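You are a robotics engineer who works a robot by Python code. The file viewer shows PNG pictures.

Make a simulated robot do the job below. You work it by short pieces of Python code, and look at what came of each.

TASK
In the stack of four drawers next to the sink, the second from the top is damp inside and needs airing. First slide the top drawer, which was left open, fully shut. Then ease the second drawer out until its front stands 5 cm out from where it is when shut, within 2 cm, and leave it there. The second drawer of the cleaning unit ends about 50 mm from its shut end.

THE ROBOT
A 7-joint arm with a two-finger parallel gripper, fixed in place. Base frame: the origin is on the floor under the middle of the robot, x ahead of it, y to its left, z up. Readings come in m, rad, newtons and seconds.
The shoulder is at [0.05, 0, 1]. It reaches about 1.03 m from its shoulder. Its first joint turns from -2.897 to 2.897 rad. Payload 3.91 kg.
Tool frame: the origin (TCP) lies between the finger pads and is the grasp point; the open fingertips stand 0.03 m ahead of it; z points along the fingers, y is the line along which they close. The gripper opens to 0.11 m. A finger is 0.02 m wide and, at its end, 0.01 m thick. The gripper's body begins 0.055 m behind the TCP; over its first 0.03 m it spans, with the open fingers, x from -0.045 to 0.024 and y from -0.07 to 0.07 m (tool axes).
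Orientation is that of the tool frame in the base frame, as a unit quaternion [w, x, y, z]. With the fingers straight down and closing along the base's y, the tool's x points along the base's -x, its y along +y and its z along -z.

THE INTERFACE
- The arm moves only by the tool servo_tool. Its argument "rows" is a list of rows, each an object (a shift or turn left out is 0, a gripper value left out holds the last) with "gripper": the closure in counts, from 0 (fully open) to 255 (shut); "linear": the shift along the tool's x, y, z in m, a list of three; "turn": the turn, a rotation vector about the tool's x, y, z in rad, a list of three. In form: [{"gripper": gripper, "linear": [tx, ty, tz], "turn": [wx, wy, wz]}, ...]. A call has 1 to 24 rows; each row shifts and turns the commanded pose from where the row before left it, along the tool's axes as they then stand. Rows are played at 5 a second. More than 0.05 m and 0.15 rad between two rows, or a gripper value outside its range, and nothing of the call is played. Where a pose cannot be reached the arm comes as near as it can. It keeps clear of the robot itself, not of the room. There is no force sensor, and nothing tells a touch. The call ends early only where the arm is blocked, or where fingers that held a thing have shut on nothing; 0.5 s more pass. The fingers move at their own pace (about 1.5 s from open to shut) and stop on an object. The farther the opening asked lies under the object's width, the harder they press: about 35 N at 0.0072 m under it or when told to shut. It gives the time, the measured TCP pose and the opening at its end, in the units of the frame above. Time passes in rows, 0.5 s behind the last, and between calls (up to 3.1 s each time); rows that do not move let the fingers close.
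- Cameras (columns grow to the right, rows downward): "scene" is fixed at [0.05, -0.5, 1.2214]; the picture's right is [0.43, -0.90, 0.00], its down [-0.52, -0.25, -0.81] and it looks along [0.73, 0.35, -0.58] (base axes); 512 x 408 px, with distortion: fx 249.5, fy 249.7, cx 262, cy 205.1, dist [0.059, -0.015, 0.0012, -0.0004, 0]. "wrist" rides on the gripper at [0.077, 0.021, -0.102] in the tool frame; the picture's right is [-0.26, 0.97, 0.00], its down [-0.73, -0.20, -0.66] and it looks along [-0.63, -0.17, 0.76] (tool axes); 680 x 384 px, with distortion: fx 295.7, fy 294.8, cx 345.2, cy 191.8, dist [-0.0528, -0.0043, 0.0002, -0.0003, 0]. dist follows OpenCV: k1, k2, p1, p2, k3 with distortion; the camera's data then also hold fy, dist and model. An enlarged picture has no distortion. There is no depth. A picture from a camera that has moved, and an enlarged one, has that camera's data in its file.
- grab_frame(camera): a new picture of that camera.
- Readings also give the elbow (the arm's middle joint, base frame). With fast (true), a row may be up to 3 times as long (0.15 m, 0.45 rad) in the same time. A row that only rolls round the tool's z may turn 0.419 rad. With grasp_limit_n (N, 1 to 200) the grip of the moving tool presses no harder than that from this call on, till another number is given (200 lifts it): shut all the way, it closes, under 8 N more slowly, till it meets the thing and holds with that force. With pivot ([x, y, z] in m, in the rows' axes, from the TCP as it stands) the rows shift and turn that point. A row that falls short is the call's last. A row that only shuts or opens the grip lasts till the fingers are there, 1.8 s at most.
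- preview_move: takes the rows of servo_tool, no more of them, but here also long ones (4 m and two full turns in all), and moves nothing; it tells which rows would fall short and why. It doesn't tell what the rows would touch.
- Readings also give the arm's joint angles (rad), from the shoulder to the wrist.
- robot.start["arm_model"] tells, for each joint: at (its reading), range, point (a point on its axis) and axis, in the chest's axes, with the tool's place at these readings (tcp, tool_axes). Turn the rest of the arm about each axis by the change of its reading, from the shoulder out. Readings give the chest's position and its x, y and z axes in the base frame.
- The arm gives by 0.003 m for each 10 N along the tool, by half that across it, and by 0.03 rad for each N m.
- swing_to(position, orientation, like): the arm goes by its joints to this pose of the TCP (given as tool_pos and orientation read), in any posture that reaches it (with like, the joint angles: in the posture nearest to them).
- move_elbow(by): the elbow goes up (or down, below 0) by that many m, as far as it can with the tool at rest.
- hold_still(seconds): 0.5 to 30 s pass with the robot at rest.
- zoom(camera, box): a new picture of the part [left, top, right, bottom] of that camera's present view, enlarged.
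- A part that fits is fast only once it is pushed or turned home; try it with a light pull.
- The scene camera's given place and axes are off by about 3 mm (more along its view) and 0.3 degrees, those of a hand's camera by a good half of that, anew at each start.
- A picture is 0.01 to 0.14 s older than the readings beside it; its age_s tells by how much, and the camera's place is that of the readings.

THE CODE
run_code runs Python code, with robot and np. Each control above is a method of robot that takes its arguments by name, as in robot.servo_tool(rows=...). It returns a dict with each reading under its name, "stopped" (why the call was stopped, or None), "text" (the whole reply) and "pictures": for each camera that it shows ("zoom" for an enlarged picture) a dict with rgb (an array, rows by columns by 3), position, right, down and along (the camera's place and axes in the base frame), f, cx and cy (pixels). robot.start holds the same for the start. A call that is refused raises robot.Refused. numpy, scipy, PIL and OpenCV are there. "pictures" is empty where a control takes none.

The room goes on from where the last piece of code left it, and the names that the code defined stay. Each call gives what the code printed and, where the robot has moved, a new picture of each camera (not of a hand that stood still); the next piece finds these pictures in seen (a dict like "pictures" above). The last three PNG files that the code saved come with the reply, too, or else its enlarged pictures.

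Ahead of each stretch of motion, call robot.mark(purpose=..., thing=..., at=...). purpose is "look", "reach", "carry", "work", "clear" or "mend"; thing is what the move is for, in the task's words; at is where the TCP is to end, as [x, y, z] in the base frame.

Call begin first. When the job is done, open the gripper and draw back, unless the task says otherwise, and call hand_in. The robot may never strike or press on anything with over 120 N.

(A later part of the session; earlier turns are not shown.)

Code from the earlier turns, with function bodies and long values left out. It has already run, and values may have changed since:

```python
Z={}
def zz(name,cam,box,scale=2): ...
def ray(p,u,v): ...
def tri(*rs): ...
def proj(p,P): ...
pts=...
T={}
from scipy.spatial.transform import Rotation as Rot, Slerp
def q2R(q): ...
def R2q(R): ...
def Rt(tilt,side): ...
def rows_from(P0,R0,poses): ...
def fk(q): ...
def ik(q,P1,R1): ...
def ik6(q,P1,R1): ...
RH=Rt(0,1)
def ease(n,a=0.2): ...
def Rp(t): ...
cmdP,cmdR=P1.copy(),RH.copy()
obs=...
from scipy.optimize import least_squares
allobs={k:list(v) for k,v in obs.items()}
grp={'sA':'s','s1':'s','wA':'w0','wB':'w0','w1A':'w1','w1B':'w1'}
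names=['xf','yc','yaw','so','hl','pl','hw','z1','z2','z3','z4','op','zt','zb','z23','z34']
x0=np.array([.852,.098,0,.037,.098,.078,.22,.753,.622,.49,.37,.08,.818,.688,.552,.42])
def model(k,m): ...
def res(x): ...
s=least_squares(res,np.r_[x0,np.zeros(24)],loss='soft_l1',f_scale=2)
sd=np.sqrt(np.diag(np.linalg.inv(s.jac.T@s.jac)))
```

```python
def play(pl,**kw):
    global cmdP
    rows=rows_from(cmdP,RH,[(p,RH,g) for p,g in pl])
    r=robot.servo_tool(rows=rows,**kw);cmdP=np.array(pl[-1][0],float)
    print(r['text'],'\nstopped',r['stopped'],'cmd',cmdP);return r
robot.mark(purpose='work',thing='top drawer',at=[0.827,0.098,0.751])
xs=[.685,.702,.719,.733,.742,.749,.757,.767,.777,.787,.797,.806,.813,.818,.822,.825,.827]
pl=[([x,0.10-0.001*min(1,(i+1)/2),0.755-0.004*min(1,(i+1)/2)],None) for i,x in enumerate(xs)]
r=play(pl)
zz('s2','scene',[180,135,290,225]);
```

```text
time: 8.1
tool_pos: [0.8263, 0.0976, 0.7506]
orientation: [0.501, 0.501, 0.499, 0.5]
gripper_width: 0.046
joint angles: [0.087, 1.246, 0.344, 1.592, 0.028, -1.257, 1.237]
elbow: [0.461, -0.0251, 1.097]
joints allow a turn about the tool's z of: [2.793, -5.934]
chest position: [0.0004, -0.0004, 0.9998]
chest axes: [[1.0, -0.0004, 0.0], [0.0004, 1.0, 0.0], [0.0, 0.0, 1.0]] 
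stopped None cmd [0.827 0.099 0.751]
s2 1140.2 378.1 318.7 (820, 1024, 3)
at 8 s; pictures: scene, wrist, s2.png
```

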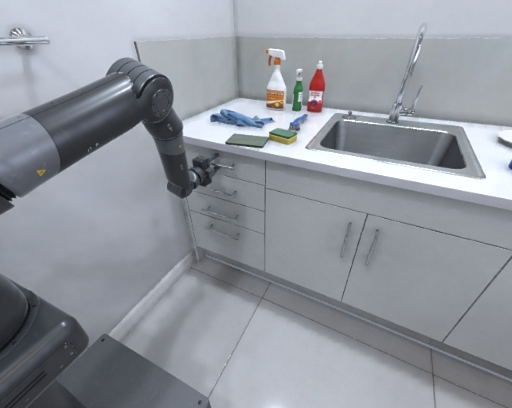

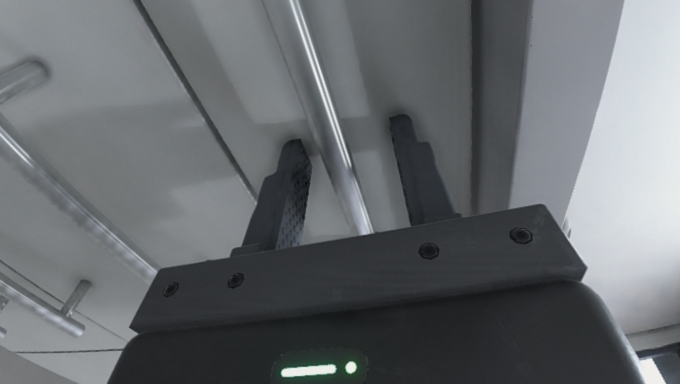

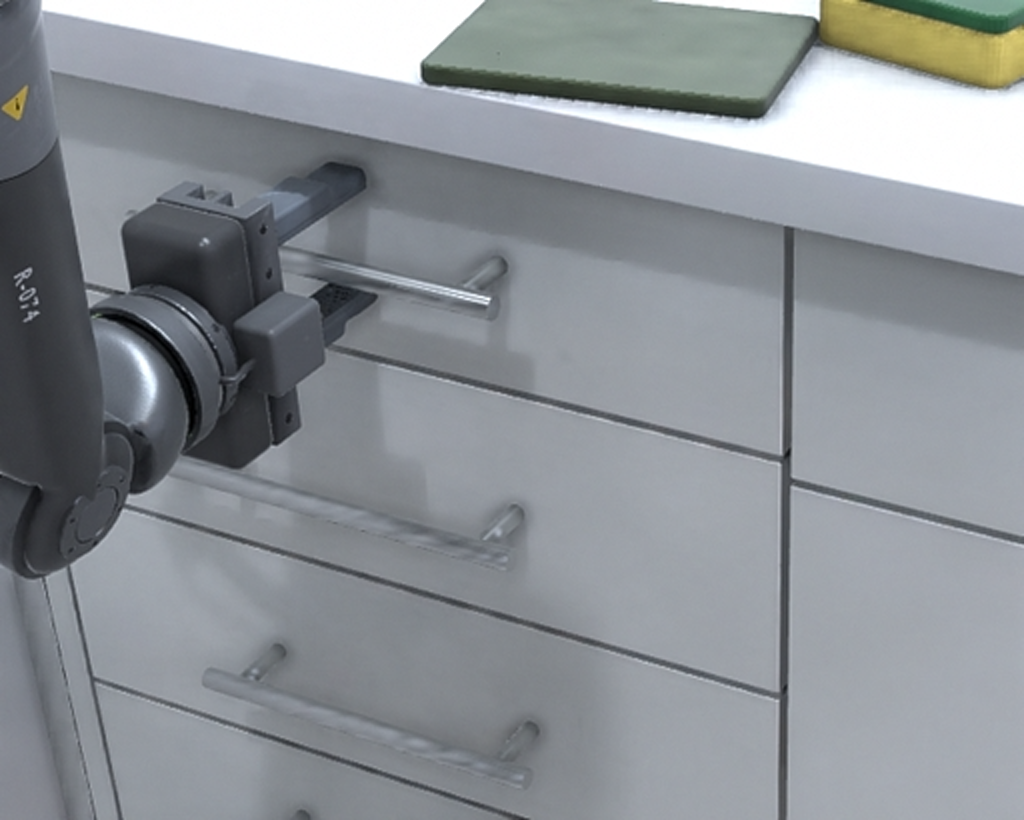

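```python
m=dict(zip(names,s.x));E=s.x[len(names):].reshape(4,6)
def cray(name,u,v):
    p=Z[name];o_,d=ray(p,u,v);C=np.c_[p['right'],p['down'],p['along']];ee=E[0] if name[0]=='s' else E[1]
    return o_+C@ee[:3],Rot.from_rotvec(C@ee[3:]).apply(d)
def onplane(r_,ax,val):
    o,d=r_;return o+d*(val-o[ax])/d[ax]
for k,uv,z in [('h1',(494,308),m['z1']),('h2',(509,559),m['z2']),('h3',(527,778),m['z3'])]:
    print(k,onplane(cray('s2',*uv),2,z),onplane(cray('s2',*uv),1,m['yc']-m['hl']))
zz('s3','scene',[215,155,285,225],3);zz('w3','wrist',[0,0,330,260]);
```

```text
h1 [ 0.8185 -0.0028  0.7489] [ 0.8184 -0.0029  0.7489]
h2 [ 0.819  -0.0008  0.6151] [ 0.8159 -0.0029  0.6175]
h3 [ 0.8192 -0.0021  0.4815] [ 0.818  -0.0029  0.4826]
s3 1463.4 325.9 292.9 (1230, 1536, 3)
w3 372.1 522.8 288.6 (770, 1360, 3)
at 8 s; pictures: s3.png, w3.png
```

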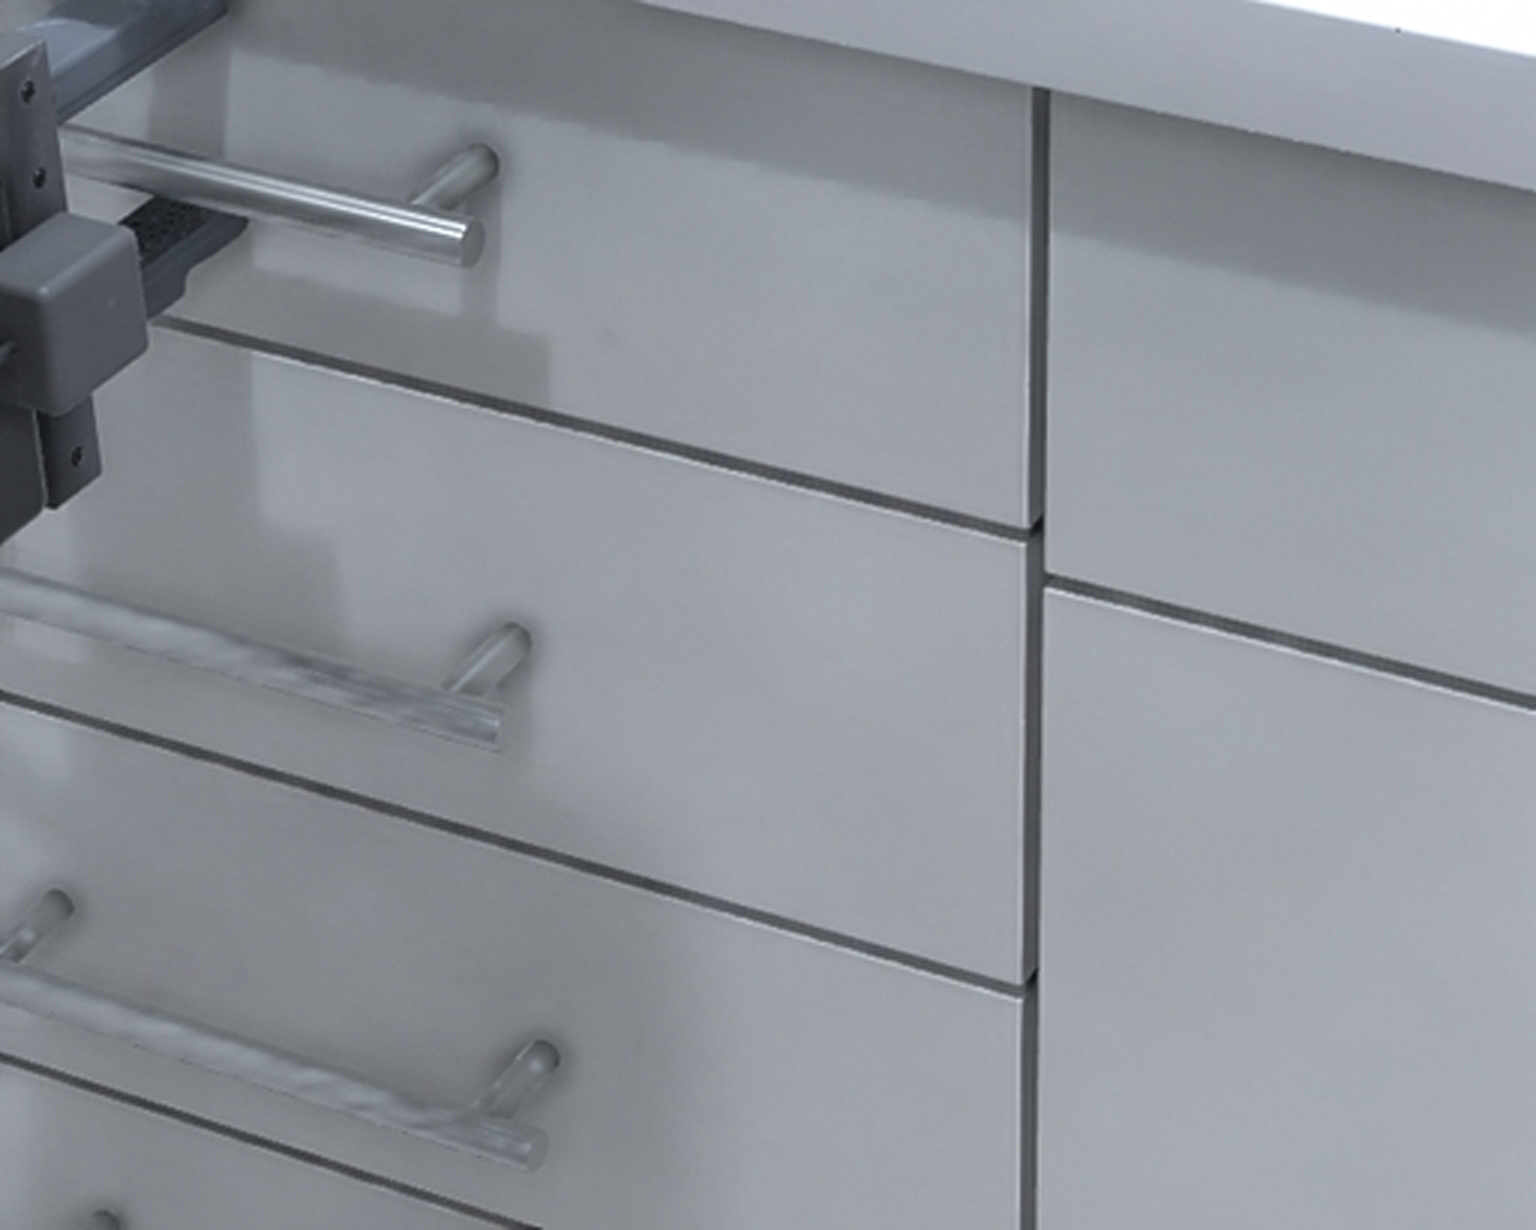

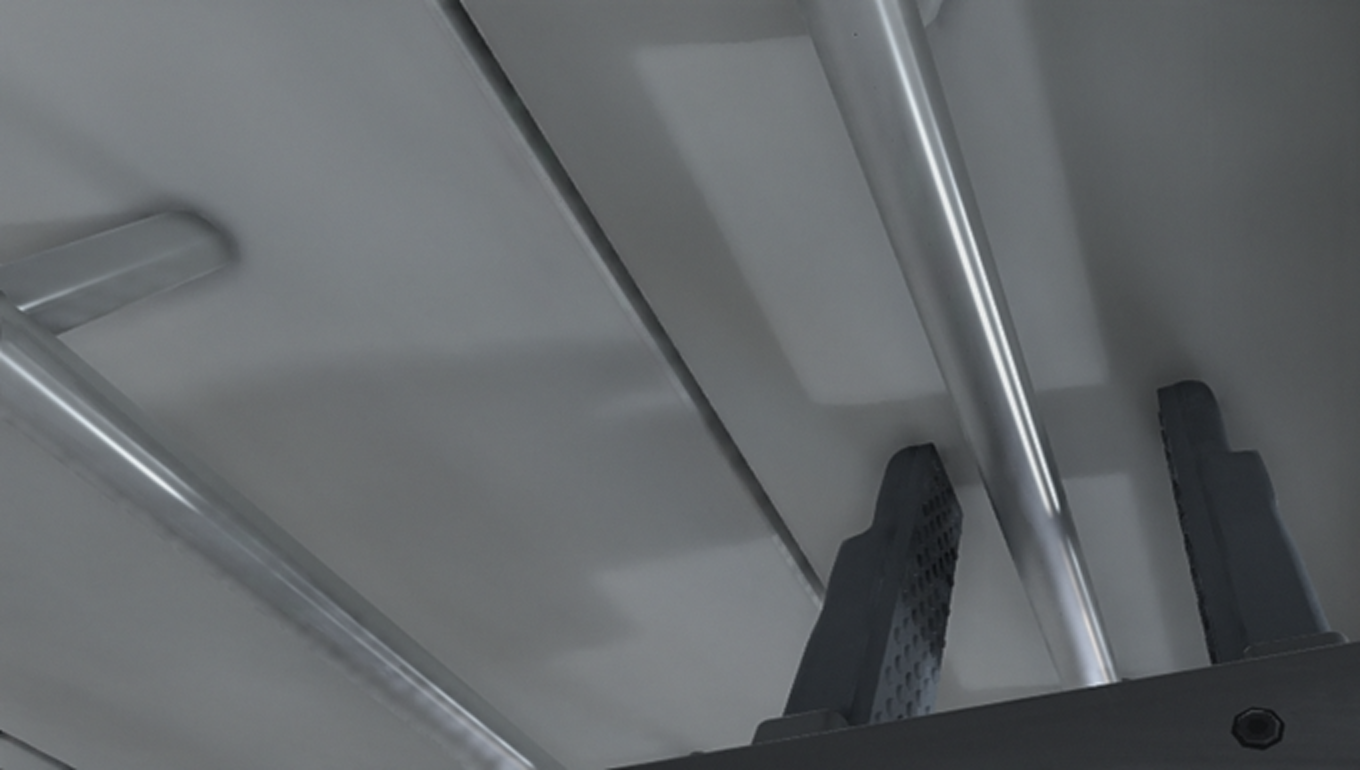

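```python
zs=[onplane(cray('w3',*uv),0,0.8185) for uv in [(1089,684),(858,0)]];print(zs)
z2=float(np.clip(np.mean([p[2] for p in zs])-0.1337,0.612,0.621));print(z2)
robot.mark(purpose='reach',thing='second drawer handle',at=[0.815,0.098,z2])
path=[(.820,.751),(.805,.751),(.787,.751),(.771,.747),(.760,.734),(.755,.712),(.754,.684),(.755,.656),(.760,z2+.018),(.770,z2+.005),(.784,z2),(.798,z2),(.809,z2),(.814,z2)]
r=play([([x,0.099,z],None) for x,z in path])
zz('w4','wrist',[220,0,480,260]);zz('s4','scene',[180,150,280,230]);
```

```text
[array([0.8185, 0.068 , 0.7486]), array([0.8185, 0.1797, 0.7493])]
0.6152730916535755
time: 11.4
tool_pos: [0.8156, 0.0986, 0.6164]
orientation: [0.502, 0.5, 0.499, 0.499]
gripper_width: 0.0461
joint angles: [0.044, 1.531, 0.297, 1.367, -0.03, -1.318, 1.281]
elbow: [0.4696, -0.0056, 0.9778]
joints allow a turn about the tool's z of: [2.443, -5.411]
chest position: [0.0005, -0.0004, 0.9998]
chest axes: [[1.0, -0.0004, -0.0001], [0.0004, 1.0, 0.0], [0.0001, 0.0, 1.0]] 
stopped None cmd [0.814  0.099  0.6153]
w4 422.2 332.4 285.7 (770, 1360, 3)
s4 1281.8 418.9 282.0 (820, 1024, 3)
at 11 s; pictures: scene, wrist, w4.png, s4.png
```

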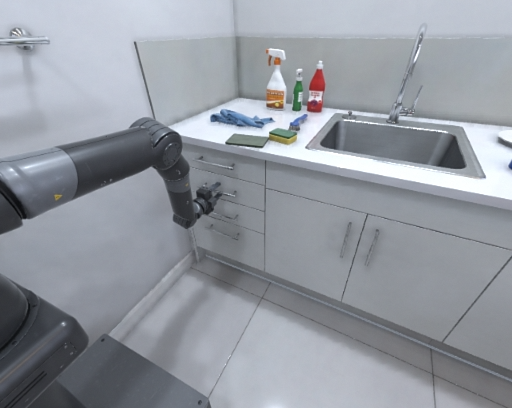

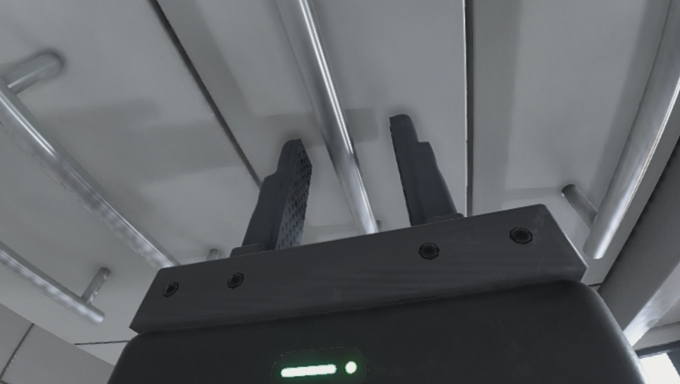

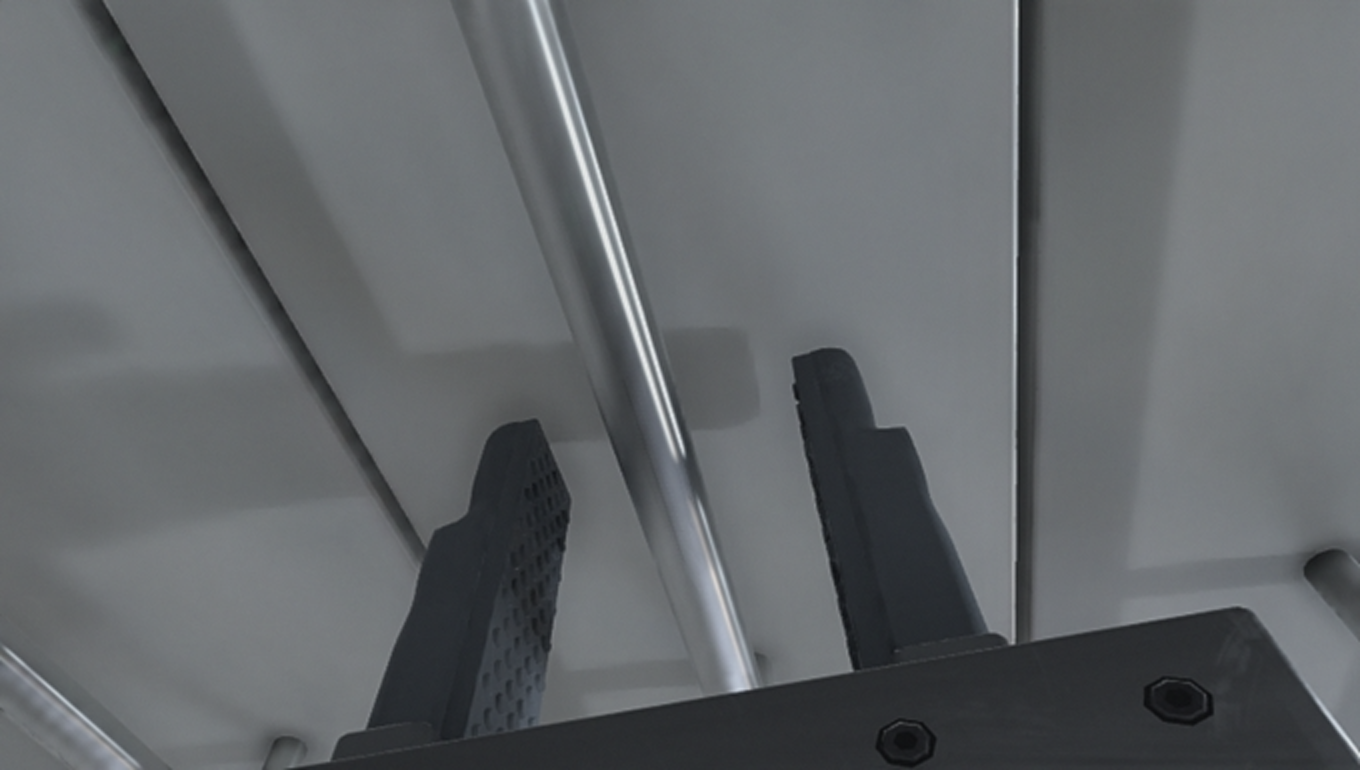

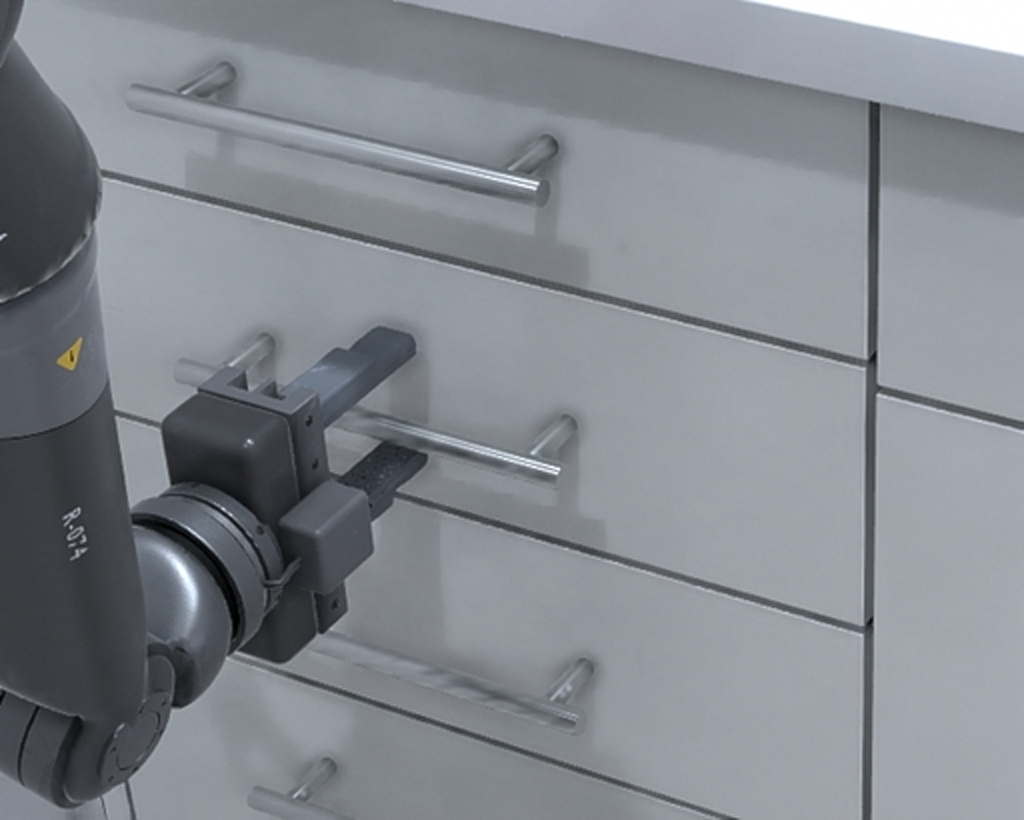

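```python
print([onplane(cray('w4',*uv),0,0.8185) for uv in [(731,691),(508,0)]])
robot.mark(purpose='work',thing='second drawer',at=[0.763,0.099,z2])
pl=[(cmdP.tolist(),255),(cmdP.tolist(),255)]
pl+=[([0.814-0.051*t,0.099,z2],255) for t in ease(11,0.3)]
r=play(pl)
zz('s5','scene',[180,150,280,230]);
```

```text
[array([0.8185, 0.0553, 0.616 ]), array([0.8185, 0.1709, 0.6161])]
time: 15.1
tool_pos: [0.7654, 0.099, 0.6166]
orientation: [0.501, 0.5, 0.499, 0.5]
gripper_width: 0.0119
joint angles: [0.049, 1.494, 0.286, 1.536, -0.023, -1.449, 1.288]
elbow: [0.4727, -0.0105, 0.9955]
joints allow a turn about the tool's z of: [2.443, -5.585]
chest position: [0.0005, -0.0003, 0.9998]
chest axes: [[1.0, -0.0004, -0.0001], [0.0004, 1.0, -0.0001], [0.0001, 0.0001, 1.0]] 
stopped None cmd [0.763  0.099  0.6153]
s5 1281.8 418.9 282.0 (820, 1024, 3)
at 15 s; pictures: scene, wrist, s5.png
```

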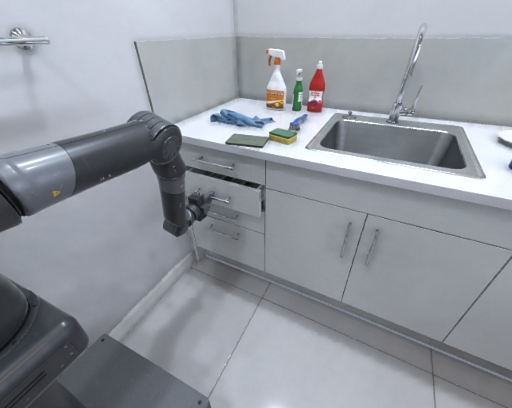

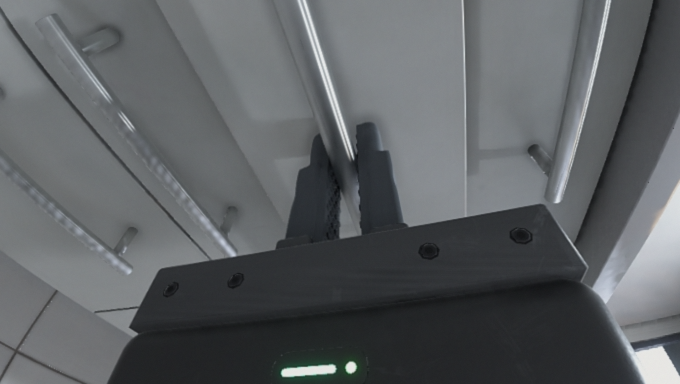

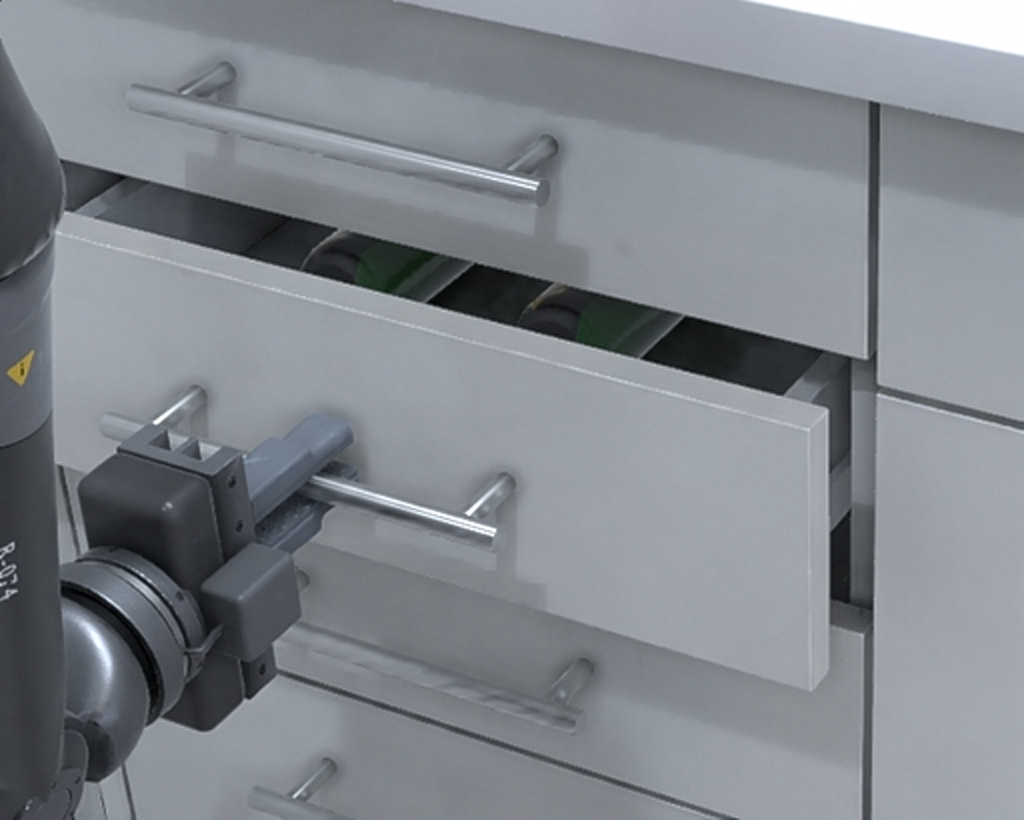

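```python
a=onplane(cray('s4',866,366),0,0.8561);b=onplane(cray('s5',810,428),2,a[2]);print(a,b,a-b)
if abs((a-b)[0]-0.05)<0.006:
    robot.mark(purpose='clear',thing='second drawer',at=[0.64,0.099,0.66])
    pl=[(cmdP.tolist(),150)]
    path=[(.756,z2,130),(.742,z2,105),(.722,z2,75),(.699,z2+.004,45),(.677,z2+.014,15),(.659,z2+.027,0),(.646,z2+.039,0),(.64,.66,0)]
    pl+=[([x,0.099,z],g) for x,z,g in path]
    r=play(pl)
    zz('s6','scene',[180,150,280,230]);
```

```text
[ 0.8561 -0.1259  0.6822] [ 0.8047 -0.1261  0.6822] [0.0514 0.0002 0.    ]
time: 18.0
tool_pos: [0.642, 0.0958, 0.6604]
orientation: [0.5, 0.5, 0.499, 0.501]
gripper_width: 0.11
joint angles: [0.084, 1.379, 0.307, 1.96, -0.023, -1.752, 1.271]
elbow: [0.4678, -0.021, 1.0441]
joints allow a turn about the tool's z of: [2.618, -5.585]
chest position: [0.0005, -0.0004, 0.9998]
chest axes: [[1.0, -0.0004, -0.0001], [0.0004, 1.0, 0.0], [0.0001, 0.0, 1.0]] 
stopped None cmd [0.64  0.099 0.66 ]
s6 1281.8 418.9 282.0 (820, 1024, 3)
at 18 s; pictures: scene, wrist, s6.png
```

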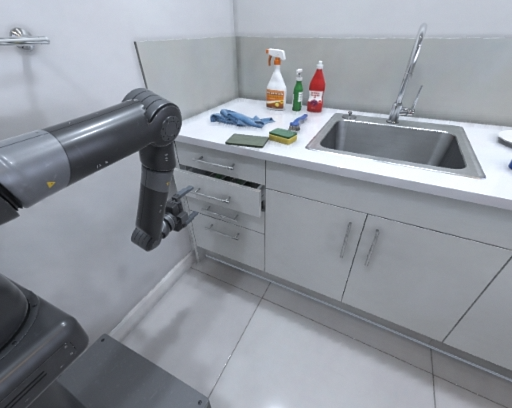

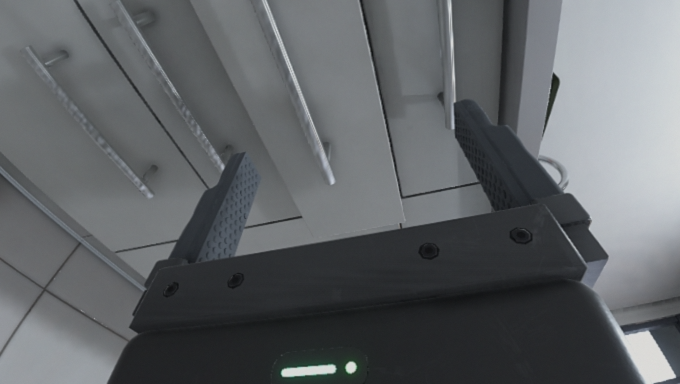

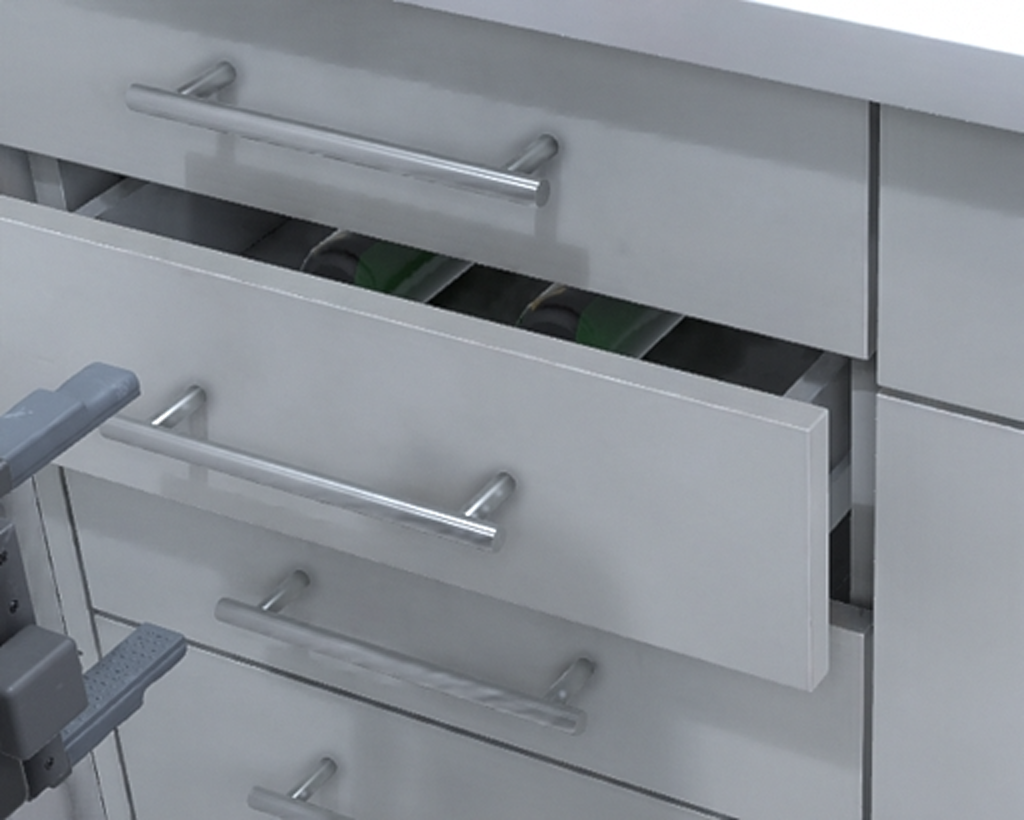

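Request:
hand_in()

```text
Handed in.
```

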